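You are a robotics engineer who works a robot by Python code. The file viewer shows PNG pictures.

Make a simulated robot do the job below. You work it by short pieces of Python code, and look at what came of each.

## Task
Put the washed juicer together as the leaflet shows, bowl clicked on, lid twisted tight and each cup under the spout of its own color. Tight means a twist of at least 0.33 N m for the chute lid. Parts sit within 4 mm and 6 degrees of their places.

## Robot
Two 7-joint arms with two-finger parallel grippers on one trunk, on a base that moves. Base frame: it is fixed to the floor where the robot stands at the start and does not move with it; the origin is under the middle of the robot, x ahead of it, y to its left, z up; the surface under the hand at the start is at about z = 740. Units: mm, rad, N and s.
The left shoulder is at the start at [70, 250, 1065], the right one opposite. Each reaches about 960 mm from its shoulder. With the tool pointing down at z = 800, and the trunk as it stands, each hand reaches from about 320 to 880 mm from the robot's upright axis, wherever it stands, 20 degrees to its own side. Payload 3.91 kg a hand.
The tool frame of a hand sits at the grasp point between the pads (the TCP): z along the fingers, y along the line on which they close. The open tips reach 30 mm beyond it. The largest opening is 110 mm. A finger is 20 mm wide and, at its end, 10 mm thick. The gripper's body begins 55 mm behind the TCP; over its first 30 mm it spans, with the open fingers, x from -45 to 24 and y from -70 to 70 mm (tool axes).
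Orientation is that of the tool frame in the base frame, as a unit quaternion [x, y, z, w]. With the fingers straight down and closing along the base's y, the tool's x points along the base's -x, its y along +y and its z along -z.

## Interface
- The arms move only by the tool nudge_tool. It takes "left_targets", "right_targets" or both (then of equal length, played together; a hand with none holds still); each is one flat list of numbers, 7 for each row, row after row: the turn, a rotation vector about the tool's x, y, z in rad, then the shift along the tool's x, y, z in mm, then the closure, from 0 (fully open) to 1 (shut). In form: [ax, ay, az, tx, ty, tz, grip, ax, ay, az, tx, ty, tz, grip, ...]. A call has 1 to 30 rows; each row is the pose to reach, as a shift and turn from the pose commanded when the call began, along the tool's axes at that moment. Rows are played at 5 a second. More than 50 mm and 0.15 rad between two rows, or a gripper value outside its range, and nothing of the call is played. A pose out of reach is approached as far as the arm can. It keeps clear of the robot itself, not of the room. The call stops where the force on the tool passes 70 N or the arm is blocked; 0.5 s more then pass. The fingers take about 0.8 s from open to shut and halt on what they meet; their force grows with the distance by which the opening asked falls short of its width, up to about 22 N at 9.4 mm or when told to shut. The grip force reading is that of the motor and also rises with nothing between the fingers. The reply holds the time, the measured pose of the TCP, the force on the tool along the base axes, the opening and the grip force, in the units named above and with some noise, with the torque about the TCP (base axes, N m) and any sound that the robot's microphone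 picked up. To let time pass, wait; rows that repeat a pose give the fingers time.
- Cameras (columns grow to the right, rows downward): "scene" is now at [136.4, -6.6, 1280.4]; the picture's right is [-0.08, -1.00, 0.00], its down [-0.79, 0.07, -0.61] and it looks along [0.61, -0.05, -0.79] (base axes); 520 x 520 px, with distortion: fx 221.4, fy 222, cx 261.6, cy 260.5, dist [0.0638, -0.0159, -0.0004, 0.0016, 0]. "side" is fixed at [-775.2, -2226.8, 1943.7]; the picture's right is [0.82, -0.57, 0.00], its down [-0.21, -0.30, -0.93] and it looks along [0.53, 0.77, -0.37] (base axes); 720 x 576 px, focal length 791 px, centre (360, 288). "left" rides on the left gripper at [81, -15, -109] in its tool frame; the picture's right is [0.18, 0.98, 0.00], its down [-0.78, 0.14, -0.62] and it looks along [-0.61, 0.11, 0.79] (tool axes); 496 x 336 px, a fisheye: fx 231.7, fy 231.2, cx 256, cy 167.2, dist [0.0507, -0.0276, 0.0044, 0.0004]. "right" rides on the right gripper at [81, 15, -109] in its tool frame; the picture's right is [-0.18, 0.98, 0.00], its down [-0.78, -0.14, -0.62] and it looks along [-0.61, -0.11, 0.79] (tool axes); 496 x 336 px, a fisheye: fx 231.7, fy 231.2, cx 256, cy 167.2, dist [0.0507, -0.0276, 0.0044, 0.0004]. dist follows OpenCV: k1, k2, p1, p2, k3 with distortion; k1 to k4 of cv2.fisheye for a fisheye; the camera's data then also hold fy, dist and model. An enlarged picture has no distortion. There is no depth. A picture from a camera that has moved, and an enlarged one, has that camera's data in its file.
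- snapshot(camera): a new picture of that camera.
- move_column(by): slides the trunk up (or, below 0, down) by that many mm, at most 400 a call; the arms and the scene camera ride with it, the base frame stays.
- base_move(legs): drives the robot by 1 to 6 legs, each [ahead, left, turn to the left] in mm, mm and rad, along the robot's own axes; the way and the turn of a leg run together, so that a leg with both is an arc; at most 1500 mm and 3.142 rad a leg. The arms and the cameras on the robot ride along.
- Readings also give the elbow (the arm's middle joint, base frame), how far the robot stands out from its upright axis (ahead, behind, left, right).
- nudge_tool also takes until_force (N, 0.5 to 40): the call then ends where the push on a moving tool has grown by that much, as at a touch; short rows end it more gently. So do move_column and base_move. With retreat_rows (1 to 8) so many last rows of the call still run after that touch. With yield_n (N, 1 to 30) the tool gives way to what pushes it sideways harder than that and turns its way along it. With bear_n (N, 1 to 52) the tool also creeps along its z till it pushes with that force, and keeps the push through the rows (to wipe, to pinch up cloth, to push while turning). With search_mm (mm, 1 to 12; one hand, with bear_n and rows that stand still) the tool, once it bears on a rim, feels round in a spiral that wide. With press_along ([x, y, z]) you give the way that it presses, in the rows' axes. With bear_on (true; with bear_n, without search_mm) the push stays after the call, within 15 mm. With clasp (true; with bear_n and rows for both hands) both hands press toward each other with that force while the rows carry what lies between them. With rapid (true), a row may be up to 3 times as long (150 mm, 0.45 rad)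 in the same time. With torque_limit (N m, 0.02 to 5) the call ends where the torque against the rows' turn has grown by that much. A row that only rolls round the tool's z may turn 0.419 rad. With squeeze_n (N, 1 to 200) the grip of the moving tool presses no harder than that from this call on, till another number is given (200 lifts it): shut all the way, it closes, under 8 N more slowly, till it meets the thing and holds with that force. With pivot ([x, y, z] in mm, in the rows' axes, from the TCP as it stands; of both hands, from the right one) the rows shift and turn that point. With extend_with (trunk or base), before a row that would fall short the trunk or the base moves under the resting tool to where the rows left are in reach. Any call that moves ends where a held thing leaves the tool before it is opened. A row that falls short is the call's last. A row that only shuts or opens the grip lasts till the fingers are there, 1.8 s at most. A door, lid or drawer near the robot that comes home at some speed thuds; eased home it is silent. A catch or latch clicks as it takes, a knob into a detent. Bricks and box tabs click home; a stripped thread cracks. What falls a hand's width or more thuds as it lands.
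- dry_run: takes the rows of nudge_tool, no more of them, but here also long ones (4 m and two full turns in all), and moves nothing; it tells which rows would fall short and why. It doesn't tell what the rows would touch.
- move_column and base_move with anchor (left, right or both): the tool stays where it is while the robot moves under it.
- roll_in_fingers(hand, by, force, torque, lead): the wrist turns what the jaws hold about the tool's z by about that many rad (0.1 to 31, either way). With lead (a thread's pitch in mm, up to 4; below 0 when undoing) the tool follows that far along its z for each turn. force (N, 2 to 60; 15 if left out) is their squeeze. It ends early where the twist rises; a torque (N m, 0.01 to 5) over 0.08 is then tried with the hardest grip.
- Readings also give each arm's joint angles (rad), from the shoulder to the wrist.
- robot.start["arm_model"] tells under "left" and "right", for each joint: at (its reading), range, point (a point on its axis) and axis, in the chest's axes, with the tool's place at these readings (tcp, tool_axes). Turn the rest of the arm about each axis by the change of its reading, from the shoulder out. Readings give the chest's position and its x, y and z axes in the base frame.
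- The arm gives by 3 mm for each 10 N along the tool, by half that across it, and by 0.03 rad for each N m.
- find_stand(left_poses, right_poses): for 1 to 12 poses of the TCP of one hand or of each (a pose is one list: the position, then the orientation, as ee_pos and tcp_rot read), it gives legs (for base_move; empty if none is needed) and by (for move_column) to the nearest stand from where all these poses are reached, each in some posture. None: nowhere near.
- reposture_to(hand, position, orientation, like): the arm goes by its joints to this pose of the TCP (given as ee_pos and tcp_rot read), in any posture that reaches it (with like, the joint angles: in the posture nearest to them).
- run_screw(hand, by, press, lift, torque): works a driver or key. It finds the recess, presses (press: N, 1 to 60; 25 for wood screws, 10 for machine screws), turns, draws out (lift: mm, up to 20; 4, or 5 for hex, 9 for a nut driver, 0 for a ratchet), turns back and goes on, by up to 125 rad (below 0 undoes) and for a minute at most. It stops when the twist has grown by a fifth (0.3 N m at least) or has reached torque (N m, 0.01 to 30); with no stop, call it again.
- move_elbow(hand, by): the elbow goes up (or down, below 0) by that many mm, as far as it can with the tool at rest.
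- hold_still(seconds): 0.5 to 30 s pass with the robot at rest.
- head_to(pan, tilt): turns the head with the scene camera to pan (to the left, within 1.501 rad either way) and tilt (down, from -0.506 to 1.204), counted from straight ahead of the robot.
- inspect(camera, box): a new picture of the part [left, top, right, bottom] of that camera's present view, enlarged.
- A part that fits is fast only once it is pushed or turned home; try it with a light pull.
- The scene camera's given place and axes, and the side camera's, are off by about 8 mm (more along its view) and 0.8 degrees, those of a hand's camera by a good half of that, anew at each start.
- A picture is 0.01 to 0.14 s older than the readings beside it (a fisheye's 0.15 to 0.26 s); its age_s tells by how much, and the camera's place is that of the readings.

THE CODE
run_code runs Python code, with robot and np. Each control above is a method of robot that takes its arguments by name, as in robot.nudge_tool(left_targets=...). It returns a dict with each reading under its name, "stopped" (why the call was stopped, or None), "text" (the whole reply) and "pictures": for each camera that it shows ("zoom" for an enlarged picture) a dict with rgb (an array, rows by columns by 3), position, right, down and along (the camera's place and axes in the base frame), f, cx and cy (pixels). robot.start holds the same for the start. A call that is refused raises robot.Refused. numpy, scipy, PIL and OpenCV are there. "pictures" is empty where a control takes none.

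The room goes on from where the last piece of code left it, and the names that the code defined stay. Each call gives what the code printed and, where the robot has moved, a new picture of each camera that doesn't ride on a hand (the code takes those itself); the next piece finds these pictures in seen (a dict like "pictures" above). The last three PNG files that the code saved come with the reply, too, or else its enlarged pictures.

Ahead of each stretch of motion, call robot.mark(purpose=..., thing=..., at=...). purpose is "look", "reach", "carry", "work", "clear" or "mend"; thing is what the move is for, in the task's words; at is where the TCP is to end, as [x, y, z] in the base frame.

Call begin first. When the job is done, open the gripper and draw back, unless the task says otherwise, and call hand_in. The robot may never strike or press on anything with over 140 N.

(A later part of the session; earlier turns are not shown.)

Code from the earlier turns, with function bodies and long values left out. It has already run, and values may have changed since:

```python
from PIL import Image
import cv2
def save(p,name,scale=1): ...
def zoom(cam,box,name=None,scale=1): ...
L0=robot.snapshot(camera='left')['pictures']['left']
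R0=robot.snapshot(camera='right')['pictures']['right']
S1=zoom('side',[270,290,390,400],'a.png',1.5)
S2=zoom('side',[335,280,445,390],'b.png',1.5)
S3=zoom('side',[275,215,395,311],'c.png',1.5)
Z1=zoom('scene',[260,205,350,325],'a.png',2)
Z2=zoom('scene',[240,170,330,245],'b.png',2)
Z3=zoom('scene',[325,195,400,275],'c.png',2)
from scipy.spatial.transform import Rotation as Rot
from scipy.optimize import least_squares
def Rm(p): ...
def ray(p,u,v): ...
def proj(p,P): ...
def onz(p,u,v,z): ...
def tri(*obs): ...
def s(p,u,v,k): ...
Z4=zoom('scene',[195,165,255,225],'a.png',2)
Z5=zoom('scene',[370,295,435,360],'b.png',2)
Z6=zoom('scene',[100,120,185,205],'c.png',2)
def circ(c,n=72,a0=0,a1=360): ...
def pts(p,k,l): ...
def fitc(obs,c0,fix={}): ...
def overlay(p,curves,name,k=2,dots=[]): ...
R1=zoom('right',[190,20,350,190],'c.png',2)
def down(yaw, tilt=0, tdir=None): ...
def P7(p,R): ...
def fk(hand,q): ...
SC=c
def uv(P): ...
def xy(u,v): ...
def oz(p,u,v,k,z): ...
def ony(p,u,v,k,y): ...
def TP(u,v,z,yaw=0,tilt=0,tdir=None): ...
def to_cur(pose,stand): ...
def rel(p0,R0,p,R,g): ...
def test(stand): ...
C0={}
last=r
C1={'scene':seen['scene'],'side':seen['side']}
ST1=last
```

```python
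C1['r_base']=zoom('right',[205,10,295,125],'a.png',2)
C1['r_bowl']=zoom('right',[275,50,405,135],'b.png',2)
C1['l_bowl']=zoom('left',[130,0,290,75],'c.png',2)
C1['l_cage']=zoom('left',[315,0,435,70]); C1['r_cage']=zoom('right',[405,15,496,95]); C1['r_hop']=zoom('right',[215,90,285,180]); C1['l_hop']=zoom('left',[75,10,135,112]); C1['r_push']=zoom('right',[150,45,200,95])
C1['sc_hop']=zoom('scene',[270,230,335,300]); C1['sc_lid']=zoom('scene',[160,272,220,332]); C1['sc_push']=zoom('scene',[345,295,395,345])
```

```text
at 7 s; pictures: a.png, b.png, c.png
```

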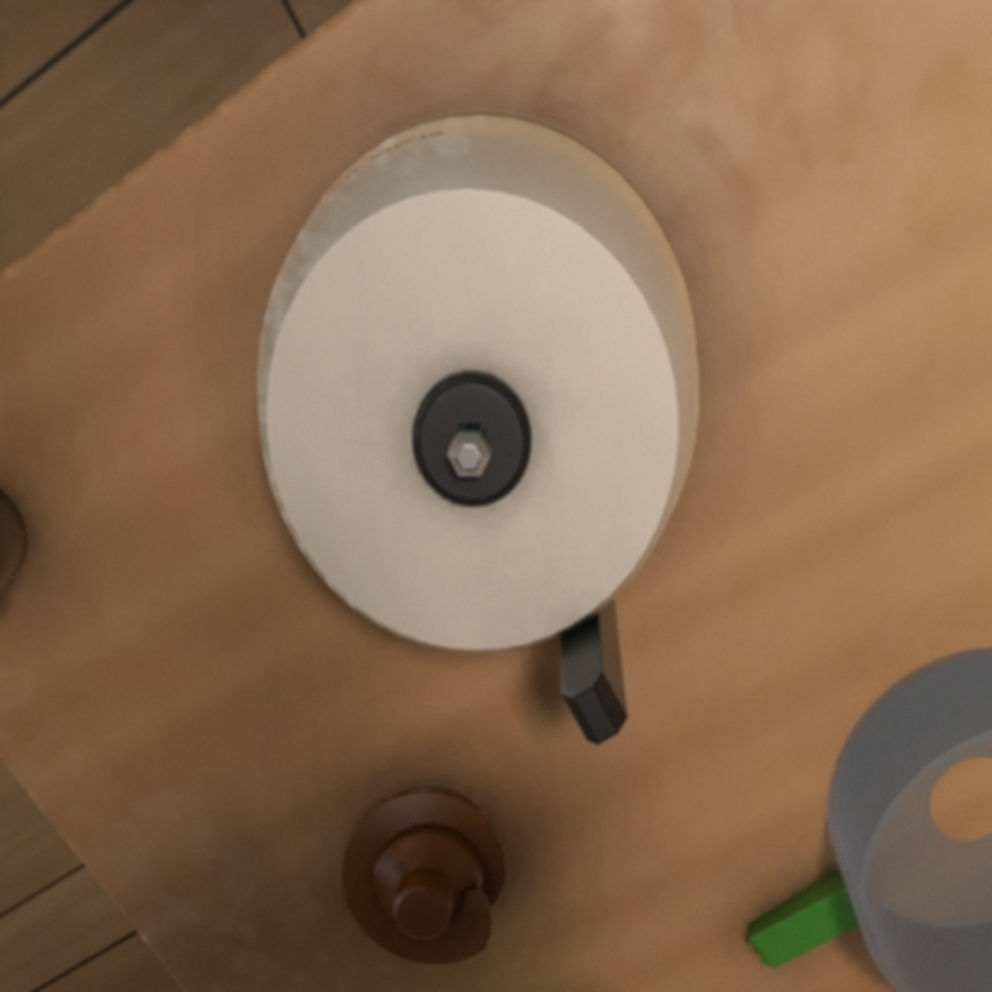

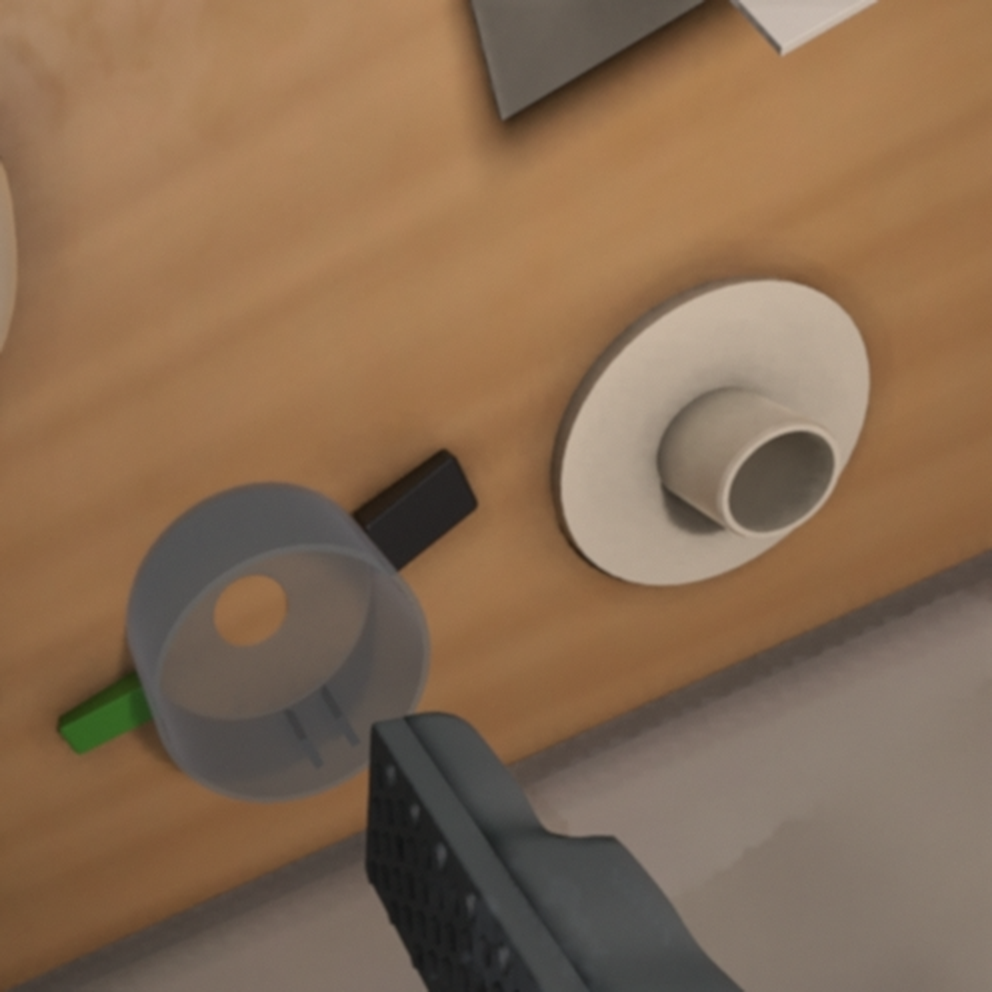

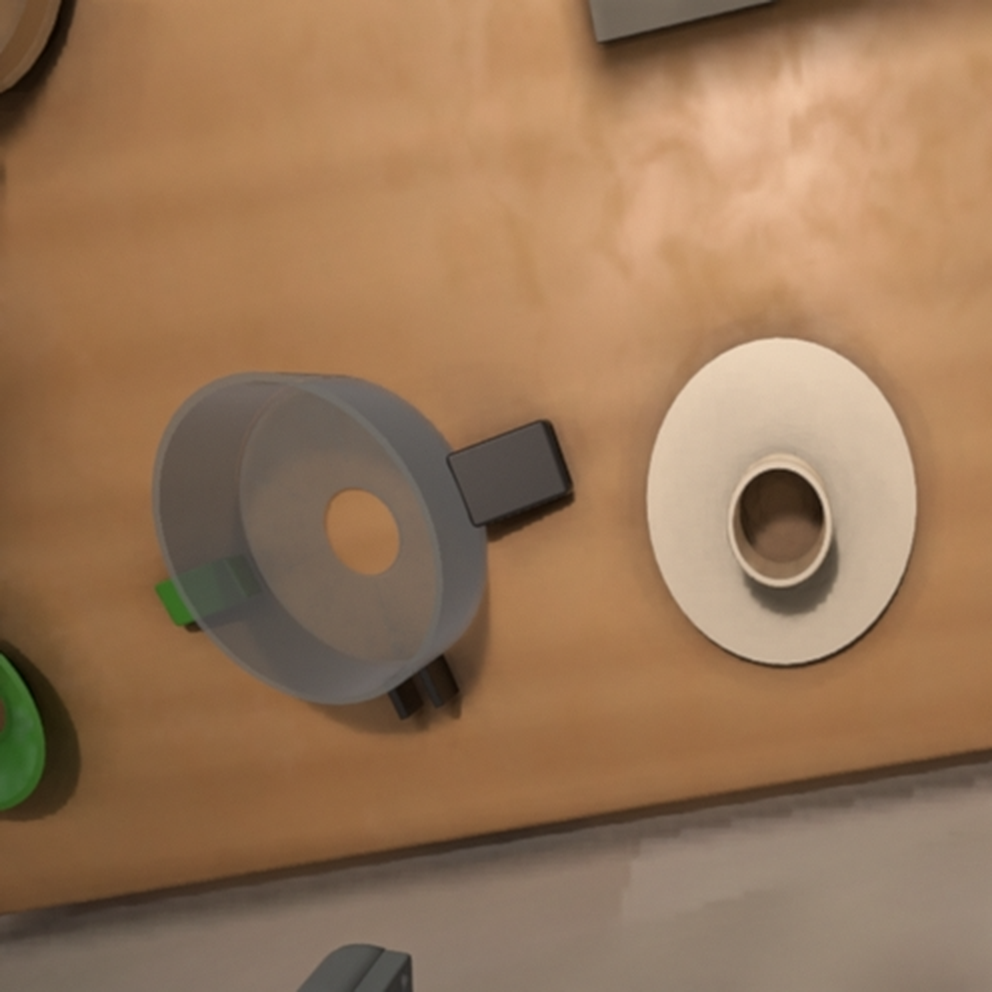

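```python
def grid(ps,name,k=1):
    ims=[np.asarray(p['rgb']).astype(np.uint8) for p in ps]
    h=max(i.shape[0] for i in ims); ims=[np.pad(i,((0,h-i.shape[0]),(0,0),(0,0))) for i in ims]
    im=np.hstack(ims); Image.fromarray(cv2.resize(im,None,fx=k,fy=k,interpolation=cv2.INTER_CUBIC)).save(name)
save(C1['l_cage'],'a.png',2); save(C1['sc_hop'],'b.png',2); save(C1['sc_lid'],'c.png',2)
```

```text
at 7 s; pictures: a.png, b.png, c.png
```

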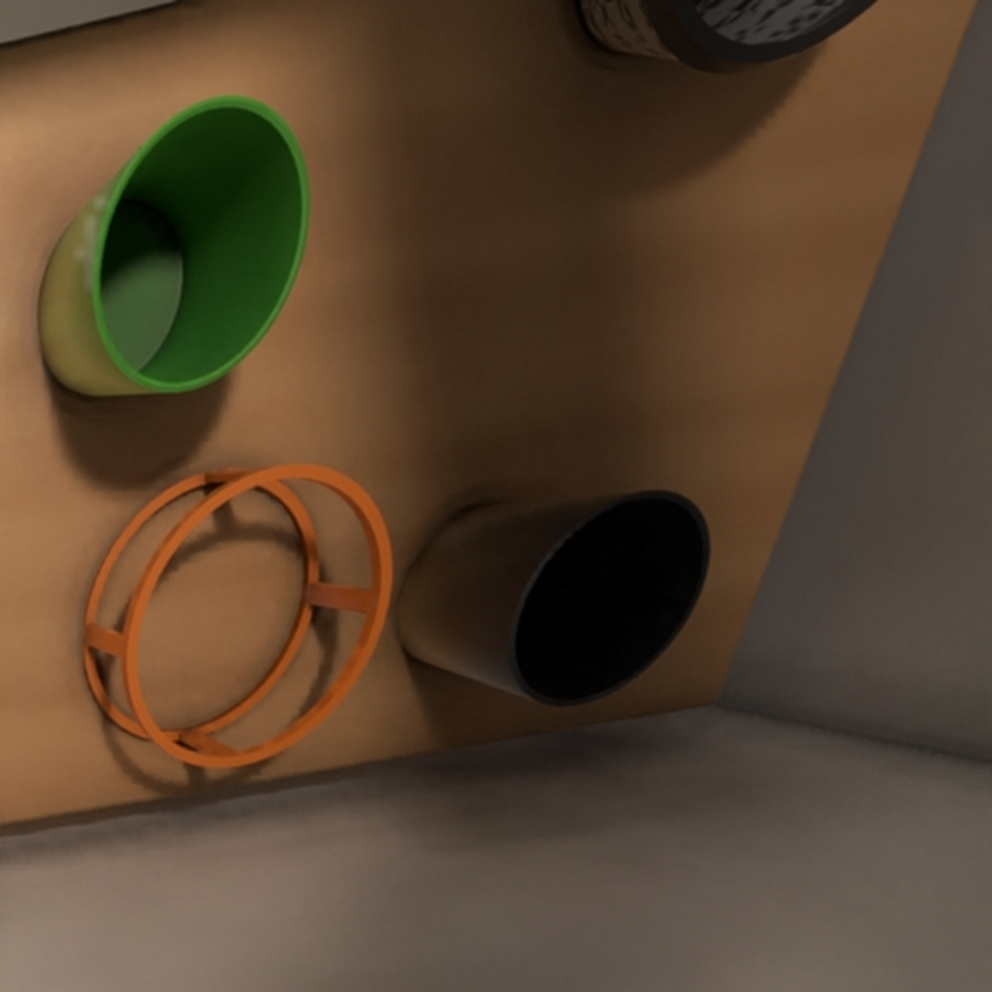

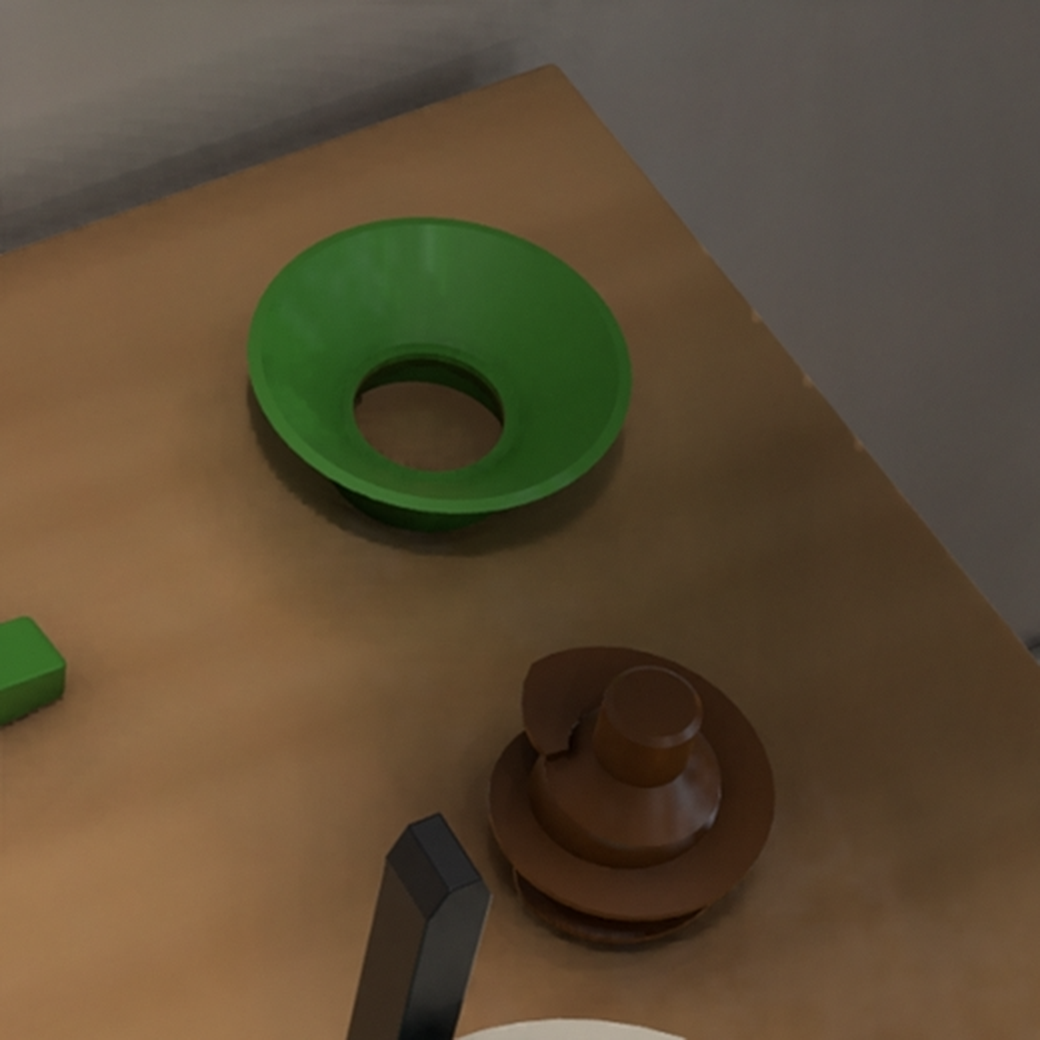

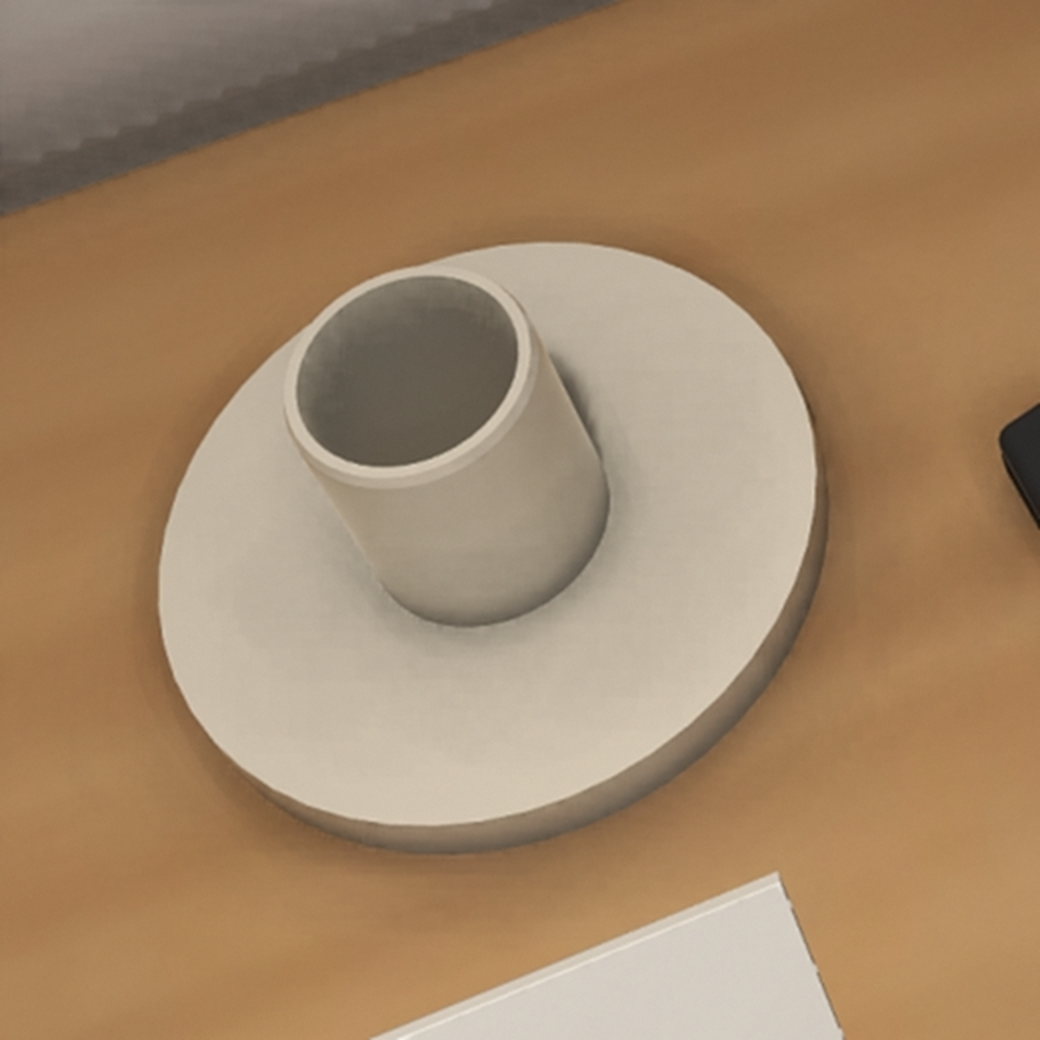

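```python
def tool(r,h): return np.array(r[h+'_ee_pos'],float), Rot.from_quat(r[h+'_tcp_rot'])
for r,L,R_ in((robot.start,L0,R0 if isinstance(R0,dict) else None),(ST1,C1['L'],C1['R'])):
    for h,p in(('left',L),('right',R_)):
        if p is None: continue
        t,R=tool(r,h); print(h,R.inv().apply(p['position']-t),R.inv().apply(p['right'])*100,R.inv().apply(p['along'])*100)
print(type(R0),type(L0))
```

```text
left [  80.62  -15.42 -108.71] [17.85 98.4  -0.14] [-60.64  11.12  78.74]
right [  80.59   14.36 -110.74] [-18.01  98.36  -0.01] [-60.67 -11.11  78.71]
left [  80.75  -12.93 -108.08] [17.44 98.47 -0.08] [-60.68  10.8   78.75]
right [  82.2    15.31 -110.32] [-17.74  98.41   0.09] [-60.68 -11.    78.72]
<class 'dict'> <class 'dict'>
at 7 s; pictures: none, as the robot has not moved
```

```python
def mount(h):
    sg=1 if h=='right' else -1
    al=np.array([-0.6066,-0.1098*sg,0.7874]); al/=np.linalg.norm(al); rt=np.array([-0.178*sg,0.984,0]); rt-=al*(al@rt); rt/=np.linalg.norm(rt)
    return np.array([81,14.7*sg,-109.]), np.array([rt,np.cross(al,rt),al]).T
def tool_from_cam(p,h):
    t,M=mount(h); R=Rm(p)@M.T; return p['position']-R@t, R
for nm,p,cam,stn in [('Z1',Z1,'scene',0),('Z2',Z2,'scene',0),('Z3',Z3,'scene',0),('Z4',Z4,'scene',0),('Z5',Z5,'scene',0),('Z6',Z6,'scene',0),('SC',SC,'scene',0),('S1',S1,'side',1),('S2',S2,'side',1),('S3',S3,'side',1),('R1',R1,'right',0),('R0',R0,'right',0),('L0',L0,'left',0)]:
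    p['cam']=cam; p['stand']=stn
for D,stn in((C0,0),(C1,1)):
    for k,p in D.items():
        p['cam']='side' if k.startswith('sd') or k=='side' else 'right' if k[:2]=='r_' or k=='R' else 'left' if k[:2]=='l_' or k=='L' else 'scene'
        p['stand']=1 if p['cam']=='side' else stn
HT={('right',0):tool_from_cam(R0,'right'),('left',0):tool_from_cam(L0,'left'),('right',1):tool_from_cam(C1['R'],'right'),('left',1):tool_from_cam(C1['L'],'left')}
print(HT)
CAL={c:np.zeros(6) for c in('scene','side','left','right')}; CAL['st0']=np.zeros(3)
def cor(p,cal=None):
    cal=cal or CAL; c=cal[p['cam']]; R=Rm(p); pos=p['position']+R@c[3:]; R=R@Rot.from_rotvec(c[:3]).as_matrix()
    if p.get('stand',1)==0:
        Rz=Rot.from_euler('z',cal['st0'][2]).as_matrix(); pos=Rz@pos+np.array([cal['st0'][0],cal['st0'][1],0]); R=Rz@R
    q=dict(p); q['position']=pos; q['right'],q['down'],q['along']=R.T; q['cam']=None; return q
PO={'shaft':[(Z1,557,371,2),(R1,486,568,2),(C1['sc_base'],555,475,2),(C1['r_base'],468,455,2),(C1['sd_base'],300,233,1.5)],
 'post':[(Z1,635,69,2),(Z2,903.5,579,2),(C1['sc_base'],398.5,155,2),(C1['r_base'],599,711.5,2),(C1['sd_base'],524,146,1.5),(C1['sc_hop'],445,851,2)],
 'leafTR':[(C1['sc_lid'],778,874,2),(C1['r_bowl'],782,53,2),(C1['sd_back'],221,308,1.5)],
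 'plate':[(C1['r_bowl'],503,119,2),(C1['l_bowl'],598,41,2),(SC,532,341,2)],
 'augtop':[(Z3,492,600,2),(S2,303,521,1.5),(C1['sc_base'],569,33,2),(C1['sc_hop'],651,704,2),(C1['r_base'],422,912,2),(R1,69,767,2),(C1['sd_base'],808,599,1.5)],
 'leafTL':[(C0['sc_lf'],215,714,2),(C1['sc_left'],14,927,2),(C1['sd_back'],78,15,1.5)]}
CO={'basetop':([438.8,-133.7,889.5,69],[(Z1,2,[(269,430),(500,263),(811,510),(580,686),(350,597),(700,651),(330,318),(700,329)]),(C1['sd_base'],1.5,[(111,322),(490,316),(300,394),(220,251),(400,255)]),(C1['sc_base'],2,[(263,510),(500,293),(806,580),(570,807),(350,718),(720,388)]),(C1['r_base'],2,[(267,410),(465,188),(678,430),(480,650)]),(R1,2,[(241,500),(490,253),(725,480),(470,730)])]),
 'liddisc':([850.7,72.3,750,74.7],[(Z4,2,[(181,630),(862,595),(480,822),(300,790),(700,777),(750,442),(260,497)]),(C1['sc_lid'],2,[(159,590),(550,242),(816,470),(420,825),(700,705)]),(C1['r_bowl'],2,[(561,490),(770,280),(869,380),(665,585)]),(C1['l_bowl'],2,[(647,500),(780,338),(916,500),(785,664)]),(C1['sd_base'],1.5,[(718,240),(1063,236),(890,305),(800,178)])]),
 'tubein':([850.8,72,820,23],[(Z4,2,[(364,327),(593,315),(485,254),(470,387)]),(C1['sc_lid'],2,[(296,392),(517,352),(430,276),(385,465)]),(C1['r_bowl'],2,[(729,497),(833,468),(800,431),(762,532)]),(C1['l_bowl'],2,[(735,522),(825,522),(779,468),(781,577)]),(C1['sd_base'],1.5,[(835,87),(944,86),(890,66),(890,107)])]),
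 'hole':([733,-137.5,740,20.5],[(Z2,2,[(442,664),(574,665),(508,709)]),(C1['sc_bowl'],2,[(438,595),(572,592),(503,651)]),(C1['r_bowl'],2,[(214,617),(286,605),(256,575),(244,646)]),(C1['l_bowl'],2,[(326,522),(400,541),(354,489),(371,575)]),(C1['sd_base'],1.5,[(905,500),(955,518)])]),
 'hoptop':([669.6,-400,782,58],[(Z3,2,[(348,268),(826,350),(520,155),(660,466),(450,405),(750,228)]),(S2,1.5,[(535,595),(813,597),(674,534),(674,658)]),(C1['sc_hop'],2,[(247,355),(632,378),(420,217),(450,512)])]),
 'gcup':([826,315,861,43],[(C1['sc_cage'],2,[(391,715),(743,580),(635,485),(505,813)]),(C1['l_cage'],2,[(92,280),(309,200),(230,96),(170,393)]),(C1['sd_back'],1.5,[(335,378),(526,377),(430,344),(430,410)])]),
 'bcup':([1072,459,859,43],[(C1['sc_left'],2,[(152,245),(438,125),(365,67),(215,303)]),(C1['l_cage'],2,[(510,650),(711,545),(660,490),(565,705)]),(C1['sd_back'],1.5,[(579,208),(757,207),(668,179),(668,236)])]),
 'cagetop':([1002,322,824,65],[(C1['sc_cage'],2,[(157,420),(490,135),(635,250),(305,541)]),(C1['l_cage'],2,[(124,660),(393,570),(300,464),(220,769)]),(C1['sd_back'],1.5,[(572,383),(853,383),(712,335),(712,431)]),(Z6,2,[(481,520),(750,399),(600,425),(910,475)])]),
 'bowltop':([731.5,-138,836,69],[(Z2,2,[(288,400),(520,255),(560,562),(400,525),(350,305),(650,277),(680,540)]),(S2,1.5,[(275,240),(583,238),(430,298),(430,180)]),(C1['sc_bowl'],2,[(239,440),(495,220),(729,410),(480,630)]),(C1['l_bowl'],2,[(152,500),(340,704),(442,570)]),(C1['r_bowl'],2,[(431,650),(270,802),(310,543)])])}
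HO=[('right',0,C0['sc_rf'],2,{'+2':(318,377),'+1':(450,372),'-1':(763,358),'-2':(891,353),'t-f':(630,729),'t-n':(669,782),'t+n':(143,812)}),
 ('left',0,C0['sc_lf'],2,{'+2':(130,357),'+1':(241,354),'-1':(508,346),'-2':(617,342),'t+f':(461,758),'t+n':(420,797),'t-n':(905,774)}),
 ('right',0,C0['r_tips'],2,{'-1':(178,781),'+1':(667,729),'+2':(892,705),'t+n':(717,381),'t+f':(714,461),'t-n':(201,466),'t-f':(231,533)}),
 ('right',0,R0,2,{'-2':(258,477)}),('right',1,C1['r_bowl'],2,{'t+n':(373,725),'t+f':(366,868)}),
 ('left',0,C0['l_tips'],2,{'-2':(16,655),'-1':(241,684),'+1':(740,746),'+2':(925,769),'t-n':(195,363),'t-f':(199,443),'t+n':(716,453),'t+f':(684,522)}),
 ('left',1,C1['sd_hands'],1.5,{'t+f':(835,591)}),('right',1,C1['sd_hands'],1.5,{'t+n':(140,767),'t+f':(194,768)}),('right',0,S3,1.5,{'t+n':(64,434),'t+f':(112,425)})]
def handpt(k,g):
    if k[0]=='t': return np.array([g[4] if k[2]=='n' else -g[4],g[5]*(1 if k[1]=='+' else -1),g[6]])
    return np.array([g[0],(1 if k[0]=='+' else -1)*g[int(k[1])],g[3]])
def cres(q,uvs,c):
    # distance of image points from a projected level circle, in rad
    out=[]; o=q['position']
    R=Rm(q); d=np.c_[(uvs[:,0]-q['cx'])/q['f'],(uvs[:,1]-q['cy'])/q['f'],np.ones(len(uvs))]@R.T; d/=np.linalg.norm(d,axis=1)[:,None]
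    L=(c[2]-o[2])/d[:,2]; P=o+d*L[:,None]; v=P[:,:2]-c[:2]; rr=np.linalg.norm(v,axis=1); n=v/rr[:,None]
    t=np.c_[-n[:,1],n[:,0],0*rr]; m=np.cross(t,d); m/=np.linalg.norm(m,axis=1)[:,None]
    return (rr-c[3])*np.abs((m[:,:2]*n).sum(1))/L*q['f']
PV={k:tri(*[s(p,u,v,kk) for p,u,v,kk in o])[0] for k,o in PO.items()}; CV={k:np.array(v[0],float) for k,v in CO.items()}
CE={k:[(p,(np.array(l,float)+.5)/kk-.5,1.0) for p,kk,l in v[1]] for k,v in CO.items()}
G0=np.array([20,27,49,-62,10,55,30.]); GV=G0.copy()
def BA(verbose=True):
    global CAL,PV,CV,GV
    ck=['scene','side','left','right','st0']; pk=list(PO); cc=list(CE)
    x0=np.concatenate([CAL[k] for k in ck]+[GV]+[PV[k] for k in pk]+[CV[k] for k in cc])
    def un(x):
        cal={k:x[6*i:6*i+6] for i,k in enumerate(ck[:4])}; cal['st0']=x[24:27]; g=x[27:34]; i=34
        pv={k:x[i+3*j:i+3*j+3] for j,k in enumerate(pk)}; i+=3*len(pk)
        return cal,g,pv,{k:x[i+4*j:i+4*j+4] for j,k in enumerate(cc)}
    def res(x,lab=False):
        cal,g,pv,cv=un(x); out=[]; cache={}
        def Q(p):
            if id(p) not in cache: cache[id(p)]=cor(p,cal)
            return cache[id(p)]
        for k in ck[:4]:
            sr,stt=(0.009,6) if k in('scene','side') else (0.005,3); out.append((k,cal[k]/np.array([sr]*3+[stt]*3)))
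        out.append(('st0',cal['st0']/np.array([4,4,0.004]))); out.append(('g',(g-G0)/np.array([9,9,9,9,.5,.3,.5])))
        for k in pk:
            for p,u,v,kk in PO[k]: out.append((k+p['cam'],(proj(Q(p),pv[k])[0]-(np.array([u,v])+.5)/kk+.5)/1.2))
        for k in cc:
            for p,uvs,w in CE[k]: out.append((k+p['cam'],cres(Q(p),uvs,cv[k])*w))
        for h,stn,p,kk,D in HO:
            t,R=HT[(h,stn)]
            for k,(u,v) in D.items():
                X=t+R@handpt(k,g)
                if stn==0: X=Rot.from_euler('z',cal['st0'][2]).apply(X)+[cal['st0'][0],cal['st0'][1],0]
                out.append((h+k+p['cam'],(proj(Q(p),X)[0]-(np.array([u,v])+.5)/kk+.5)/(1.5 if k[0]=='t' else 1.0)))
        return out if lab else np.concatenate([o[1] for o in out])
    r=least_squares(res,x0,loss='soft_l1',x_scale='jac'); CAL,GV,PV,CV=un(r.x)
    if verbose:
        print('rms',np.sqrt(np.mean(r.fun**2)))
        for k,v in CAL.items(): print(k,np.degrees(v[:3]) if k!='st0' else v*[1,1,57.3],v[3:])
        print('g',GV)
        for k,v in {**PV,**CV}.items(): print(k,v)
        print([(k,np.round(v,1).tolist()) for k,v in res(r.x,True) if np.abs(v).max()>2.2 and len(v)<12])
BA()
```

```text
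{('right', 0): (array([ 396.73, -149.41, 1106.97]), array([[-1.,  0., -0.],
       [ 0.,  1., -0.],
       [ 0., -0., -1.]])), ('left', 0): (array([ 602.45,  265.57, 1090.51]), array([[-1., -0., -0.],
       [-0.,  1., -0.],
       [ 0., -0., -1.]])), ('right', 1): (array([ 446.12, -102.49, 1386.35]), array([[-0.74,  0.67, -0.  ],
       [ 0.67,  0.74,  0.  ],
       [ 0.  , -0.  , -1.  ]])), ('left', 1): (array([ 877.74,   66.76, 1369.27]), array([[-0.74,  0.67, -0.  ],
       [ 0.67,  0.74,  0.  ],
       [ 0.  , -0.  , -1.  ]]))}
rms 0.7993865273579133
scene [-0.24  0.05 -0.03] [ 2.5  -2.82 -1.91]
side [-0.23 -0.1   0.73] [ -0.26 -12.76   3.7 ]
left [ 0.04 -0.16 -0.46] [-0.41  4.43  0.24]
right [ 0.3  -0.17 -0.3 ] [ 0.25 -1.66 -2.08]
st0 [-1.49  2.22 -0.02] []
g [ 22.61  25.32  46.11 -63.86   9.54  55.92  30.11]
shaft [ 433.13 -133.78  929.05]
post [ 510.41 -165.97  955.18]
leafTR [ 608.55  108.47 1004.39]
plate [645.55  93.77 742.27]
augtop [ 533.05 -314.48  823.11]
leafTL [ 770.06  499.36 1001.56]
basetop [ 433.   -133.53  895.77   68.83]
liddisc [841.66  70.71 753.75  73.85]
tubein [842.12  70.76 822.79  23.21]
hole [ 724.78 -137.6   742.18   20.38]
hoptop [ 662.02 -398.26  785.71   57.75]
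gcup [841.34 320.45 862.33  42.97]
bcup [1064.05  454.97  861.12   42.66]
cagetop [994.85 319.69 826.29  64.89]
bowltop [ 725.16 -137.3   839.12   68.93]
[('g', [0.3, -0.2, -0.3, -0.2, -0.9, 3.1, 0.2]), ('basetopscene', [-0.0, -0.8, -0.2, -0.0, -3.4, -3.6, 0.5, -3.9]), ('basetopside', [2.8, 0.5, 0.3, 1.7, -3.2]), ('liddiscscene', [0.1, -0.2, 0.4, 0.3, -3.0]), ('bowltopscene', [-0.3, 0.0, -0.3, -2.8, -2.3, 0.3, 0.1])]
at 7 s; pictures: none, as the robot has not moved
```

```python
from scipy.ndimage import map_coordinates, gaussian_filter
def snap(q,c,n=48,w=2.5,a0=0,a1=360,thr=4,C3=None):
    im=gaussian_filter(np.asarray(q['rgb']).astype(float),(0.7,0.7,0))
    C=circ(c,n+1,a0,a1) if C3 is None else C3
    C2=circ(c,n+1,a0+.2,a1+.2) if C3 is None else np.roll(C3,-1,0)
    a=proj(q,C)[:-1]; b=proj(q,C2)[:-1]; t=b-a; t/=np.linalg.norm(t,axis=1)[:,None]; nn=np.c_[-t[:,1],t[:,0]]
    ss=np.arange(-w-.5,w+.51,.25); out=[]; H,W=im.shape[:2]
    for p0,n0,t0 in zip(a,nn,t):
        if not(5<p0[0]<W-5 and 5<p0[1]<H-5): continue
        pr=0
        for o in(-1.5,0,1.5):
            X=p0+o*t0+ss[:,None]*n0; pr=pr+np.stack([map_coordinates(im[...,k],[X[:,1],X[:,0]],order=1) for k in range(3)],1)/3
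        g=np.linalg.norm(pr[4:]-pr[:-4],axis=1); i=int(np.argmax(g))
        if g[i]<thr or i in(0,len(g)-1): continue
        lo=max(i-2,0); hi=min(i+3,len(g)); ww=(g[lo:hi]-g[lo:hi].min()+1e-6); out.append(p0+n0*(ww@ss[2:-2][lo:hi]/ww.sum()))
    return np.array(out)
for it in range(2):
    for k in CE:
        new=[]
        for j,(p,uvs,w) in enumerate(CE[k]):
            q=cor(p); man=(np.array(CO[k][1][j][2],float)+.5)/CO[k][1][j][1]-.5
            e=snap(q,CV[k],w=2.0 if it==0 else 1.5,thr=6)
            if k in('hole','bowltop') or len(e)<14: new.append((p,man,0.8))
            else: new.append((p,e,min(1.0,np.sqrt(10/len(e)))*1.5))
        CE[k]=new
    BA(it==1)
def T(*obs): return tri(*[s(cor(p),u,v,k) for p,u,v,k in obs])
def Zp(p,u,v,k,z): return oz(cor(p),u,v,k,z)
print('fork L',T((Z2,513,385,2),(S2,603,322,1.5),(C1['sc_bowl'],324,337,2),(C1['r_bowl'],356,744,2)))
print('fork R',T((Z2,584,392,2),(S2,622,341,1.5),(C1['sc_bowl'],389,306,2),(C1['r_bowl'],318,767,2)))
print('black tip',T((C1['sc_bowl'],113,716,2),(C1['l_bowl'],566,490,2),(Z2,125,547,2)),T((C1['sc_bowl'],163,798,2),(C1['l_bowl'],542,422,2),(Z2,106,614,2)))
print('black root',T((C1['sc_bowl'],270,616,2),(C1['l_bowl'],474,525,2)),T((C1['sc_bowl'],317,692,2),(C1['l_bowl'],448,458,2),(Z2,275,600,2)))
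print('green tip',T((C1['sc_bowl'],822,369,2),(S2,549,516,1.5),(C1['r_bowl'],80,753,2)),T((C1['sc_bowl'],855,412,2),(S2,510,521,1.5),(C1['r_bowl'],58,727,2)))
```

```text
rms 0.359804670373618
scene [-0.13  0.   -0.04] [ 2.93 -2.23 -1.36]
side [-0.15 -0.16  0.61] [ 3.2  -9.12  5.  ]
left [-0.03 -0.09 -0.55] [-0.53  4.24  0.1 ]
right [ 0.22 -0.13 -0.26] [ 0.15 -1.9  -2.2 ]
st0 [-1.06  1.34 -0.01] []
g [ 22.78  25.32  46.12 -63.87   9.53  55.95  30.1 ]
shaft [ 433.91 -134.4   929.04]
post [ 511.1  -166.65  955.36]
leafTR [ 608.75  107.96 1004.89]
plate [646.29  93.17 743.43]
augtop [ 534.15 -315.14  823.41]
leafTL [ 769.08  497.84 1002.75]
basetop [ 433.74 -134.43  895.7    68.97]
liddisc [841.77  70.22 755.25  73.88]
tubein [842.07  70.24 824.13  23.31]
hole [ 725.64 -138.11  743.03   20.35]
hoptop [ 663.2  -398.51  786.14   57.78]
gcup [840.84 319.72 863.6   42.8 ]
bcup [1062.62  454.03  863.73   42.22]
cagetop [994.03 318.97 828.38  64.62]
bowltop [ 725.86 -137.82  839.87   68.91]
[('g', [0.3, -0.2, -0.3, -0.2, -0.9, 3.2, 0.2]), ('postright', [-2.5, 1.1]), ('bowltopscene', [-0.4, 0.1, -0.1, -2.2, -1.9, 0.3, 0.2]), ('leftt+nscene', [2.2, -0.4]), ('rightt+fside', [-2.2, -0.2])]
fork L (array([ 814.87, -149.93,  779.32]), [0.2, 0.4, 0.2, 0.2])
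fork R (array([ 808.82, -172.21,  779.53]), [0.4, 0.4, 0.3, 0.5])
black tip (array([771.7 , -23.58, 758.31]), [0.8, 0.3, 0.5]) (array([741.8 , -16.19, 757.28]), [1.1, 0.6, 0.5])
black root (array([758.31, -74.68, 768.09]), [0.5, 0.5]) (array([728.87, -66.19, 770.04]), [0.8, 0.8, 0.2])
green tip (array([ 703.81, -258.48,  755.83]), [0.9, 0.5, 0.9]) (array([ 684.42, -253.9 ,  756.19]), [0.7, 1.0, 1.7])
at 7 s; pictures: none, as the robot has not moved
```

```python
from scipy.spatial.transform import Slerp
J=np.array([433.8,-134.4]); TA=-22.65; ang=np.radians(TA); U=np.array([np.cos(ang),np.sin(ang)]); V=np.array([-np.sin(ang),np.cos(ang)])
GR={'left':0.,'right':0.}
def pose(h):
    p=robot.snapshot(camera=h)['pictures'][h]; t,R=tool_from_cam(p,h); return t,Rot.from_matrix(R)
def gap(mm): return float(np.clip(1-mm/110,0,1))
def plan(p0,R0,g0,wps,vmax=42,wmax=0.125,acc=16,blend=60,vend=None):
    # wps: (pos,Rot,grip[,blend]); straight legs with rounded corners, eased ends
    P=[np.array(p0,float)]+[np.array(w[0],float) for w in wps]; Rs=[R0]+[w[1] for w in wps]; Gs=[g0]+[w[2] for w in wps]
    n=len(P); sl=Slerp(np.arange(n),Rot.concatenate(Rs))
    def at(t): return np.array([np.interp(t,np.arange(n),[p[k] for p in P]) for k in range(3)])
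    L=[max(np.linalg.norm(P[i+1]-P[i]),1e-6) for i in range(n-1)]
    ts=np.linspace(0,n-1,200*(n-1)+1); X=np.array([at(t) for t in ts])
    for i in range(1,n-1):
        b=wps[i-1][3] if len(wps[i-1])>3 else blend
        if b<=0: continue
        fa=min(b/L[i-1],.5 if i>1 else .95); fb=min(b/L[i],.5 if i<n-2 else .95); A,B=at(i-fa),at(i+fb)
        m=(ts>i-fa)&(ts<i+fb); w=np.where(ts[m]<i,.5*(ts[m]-i+fa)/fa,.5+.5*(ts[m]-i)/fb)[:,None]
        X[m]=(1-w)**2*A+2*w*(1-w)*P[i]+w**2*B
    RR=sl(ts); dr=(RR[:-1].inv()*RR[1:]).magnitude(); ds=np.maximum(np.linalg.norm(np.diff(X,axis=0),axis=1),dr*vmax/wmax)+1e-6
    S_=np.r_[0,np.cumsum(ds)]; mid=(S_[1:]+S_[:-1])/2
    v=np.minimum(np.minimum(np.sqrt(2*acc*mid)+1,np.sqrt(2*(vend or acc)*(S_[-1]-mid))+1),vmax); Tm=np.r_[0,np.cumsum(ds/v)]
    N=max(1,int(np.ceil(Tm[-1]))); tt=np.interp(np.arange(1,N+1)*Tm[-1]/N,Tm,ts)
    return [(np.array([np.interp(t,ts,X[:,k]) for k in range(3)]),sl(min(t,n-1)),float(np.interp(t,np.arange(n),Gs))) for t in tt]
def rows_of(p0,R0,pl): return sum([rel(p0,R0,p,R,g) for p,R,g in pl],[])
def brief(r,hs=('left','right')):
    for h in hs: print(h,'pos',r[h+'_ee_pos'],'F',r[h+'_wrist_force'],'T',r[h+'_ft_torque'],'gap',r[h+'_finger_gap'],'gf',r[h+'_finger_force'],'q',r[h+'_joint angles'],'elbow',r[h+'_elbow'])
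    print('stopped:',r['stopped'],'| clock',r['clock'],'|',[l for l in r['text'].split('\n') if not l.startswith(('left_','right_','clock','trunk travel','robot x','stands out','chest','head pan'))])
def go(dry=False,opts={},pk={},**hw):
    global last
    P0={h:pose(h) for h in hw}; PL={h:plan(*P0[h],GR[h],hw[h],**pk) for h in hw}
    N=max(len(v) for v in PL.values())
    for h in PL: PL[h]+= [PL[h][-1]]*(N-len(PL[h]))
    assert N<=30,('rows',N)
    a={h+'_targets':rows_of(*P0[h],PL[h]) for h in hw}
    t=robot.dry_run(**a)['text']
    if dry or 'every row is in reach' not in t:
        print('DRY',N,'rows:',t); return None
    last=robot.nudge_tool(**a,**opts); brief(last,list(hw))
    for h in hw:
        GR[h]=PL[h][-1][2]; t,R=pose(h); print(h,'err',t-PL[h][-1][0],np.degrees((R*PL[h][-1][1].inv()).as_rotvec()))
    return last
def mark(purpose,thing,at): robot.mark(purpose=purpose,thing=thing,at=[round(float(x),1) for x in at])
def dirv(deg): return np.array([np.cos(np.radians(deg)),np.sin(np.radians(deg)),0])
B0=np.array([725.8,-138,0]); by=-14.9
gp=B0+67.6*dirv(by-90)+[0,0,811]
mark('reach','bowl',gp)
go(right=[(gp+[0,0,190],down(by),gap(34),110),(gp,down(by),gap(34))],pk=dict(vend=8))
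```

```text
right pos [709.1, -202.8, 810.5] F [0.6, -0.6, -0.3] T [0.01, -0.02, 0.02] gap 34.4 gf 0.0 q [1.133, 0.15, -1.759, 0.935, -1.799, 1.114, -2.74] elbow [375.1, -230.8, 1172.4]
stopped: None | clock 11.6 | ["right joints allow a turn about the tool's z of: [5.934, -0.175]"]
right err [-0.36 -0.8   1.62] [ 0.1  -0.06  0.24]
at 12 s; pictures: scene, side
```

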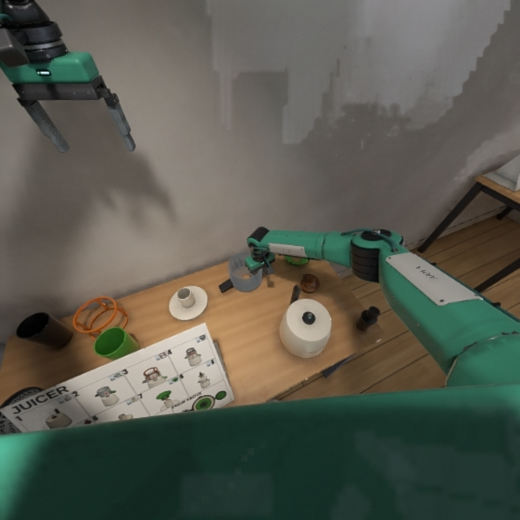

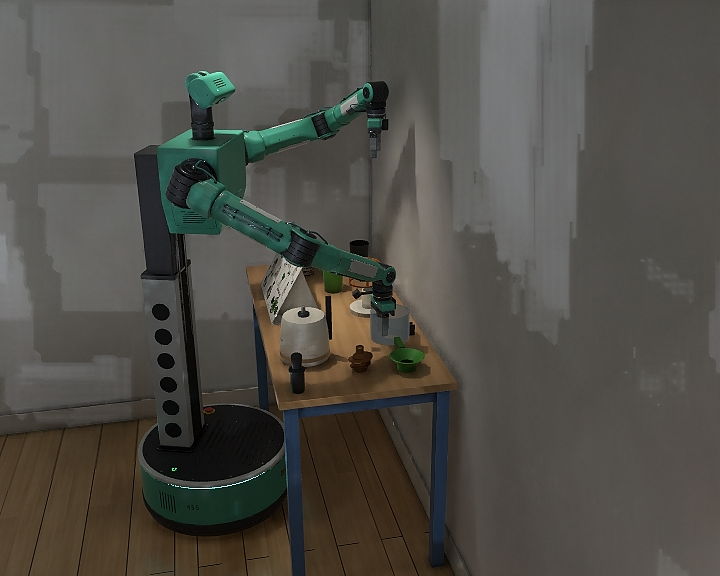

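```python
def pic(cam,box=None):
    p=robot.snapshot(camera=cam)['pictures'][cam] if box is None else zoom(cam,box)
    p['cam']=cam; p['stand']=1; return p
def around(cam,X,half):
    p=pic(cam); u,v=proj(cor(p),X)[0]; H,W=p['rgb'].shape[:2]; hv=half*(0.8 if cam=='side' else 1)
    return pic(cam,[int(max(0,u-half)),int(max(0,v-hv)),int(min(W,u+half)),int(min(H,v+hv))])
def fingers(h,g):
    t,R=pose(h); out=[]
    for sg in(1,-1):
        y=sg*(g/2+.9); c=np.array([[10,y,-50],[10,y,30],[-10,y,30],[-10,y,-50]],float)
        out.append(np.concatenate([np.linspace(c[i],c[i+1],15) for i in range(3)]))
    return t+R.apply(np.concatenate(out))
C2={}
C2['r']=pic('right',[170,20,440,260]); C2['sd']=around('side',[720,-160,820],48); C2['sc']=around('scene',[720,-160,820],38)
cv=[circ(CV['bowltop']),circ(CV['hole'],40),fingers('right',34.4)]
overlay(cor(C2['r']),cv,'a.png'); overlay(cor(C2['sd']),cv,'b.png',1.5); overlay(cor(C2['sc']),cv,'c.png')
print(pose('right')[0])
```

```text
[ 708.06 -204.13  812.62]
at 12 s; pictures: a.png, b.png, c.png
```

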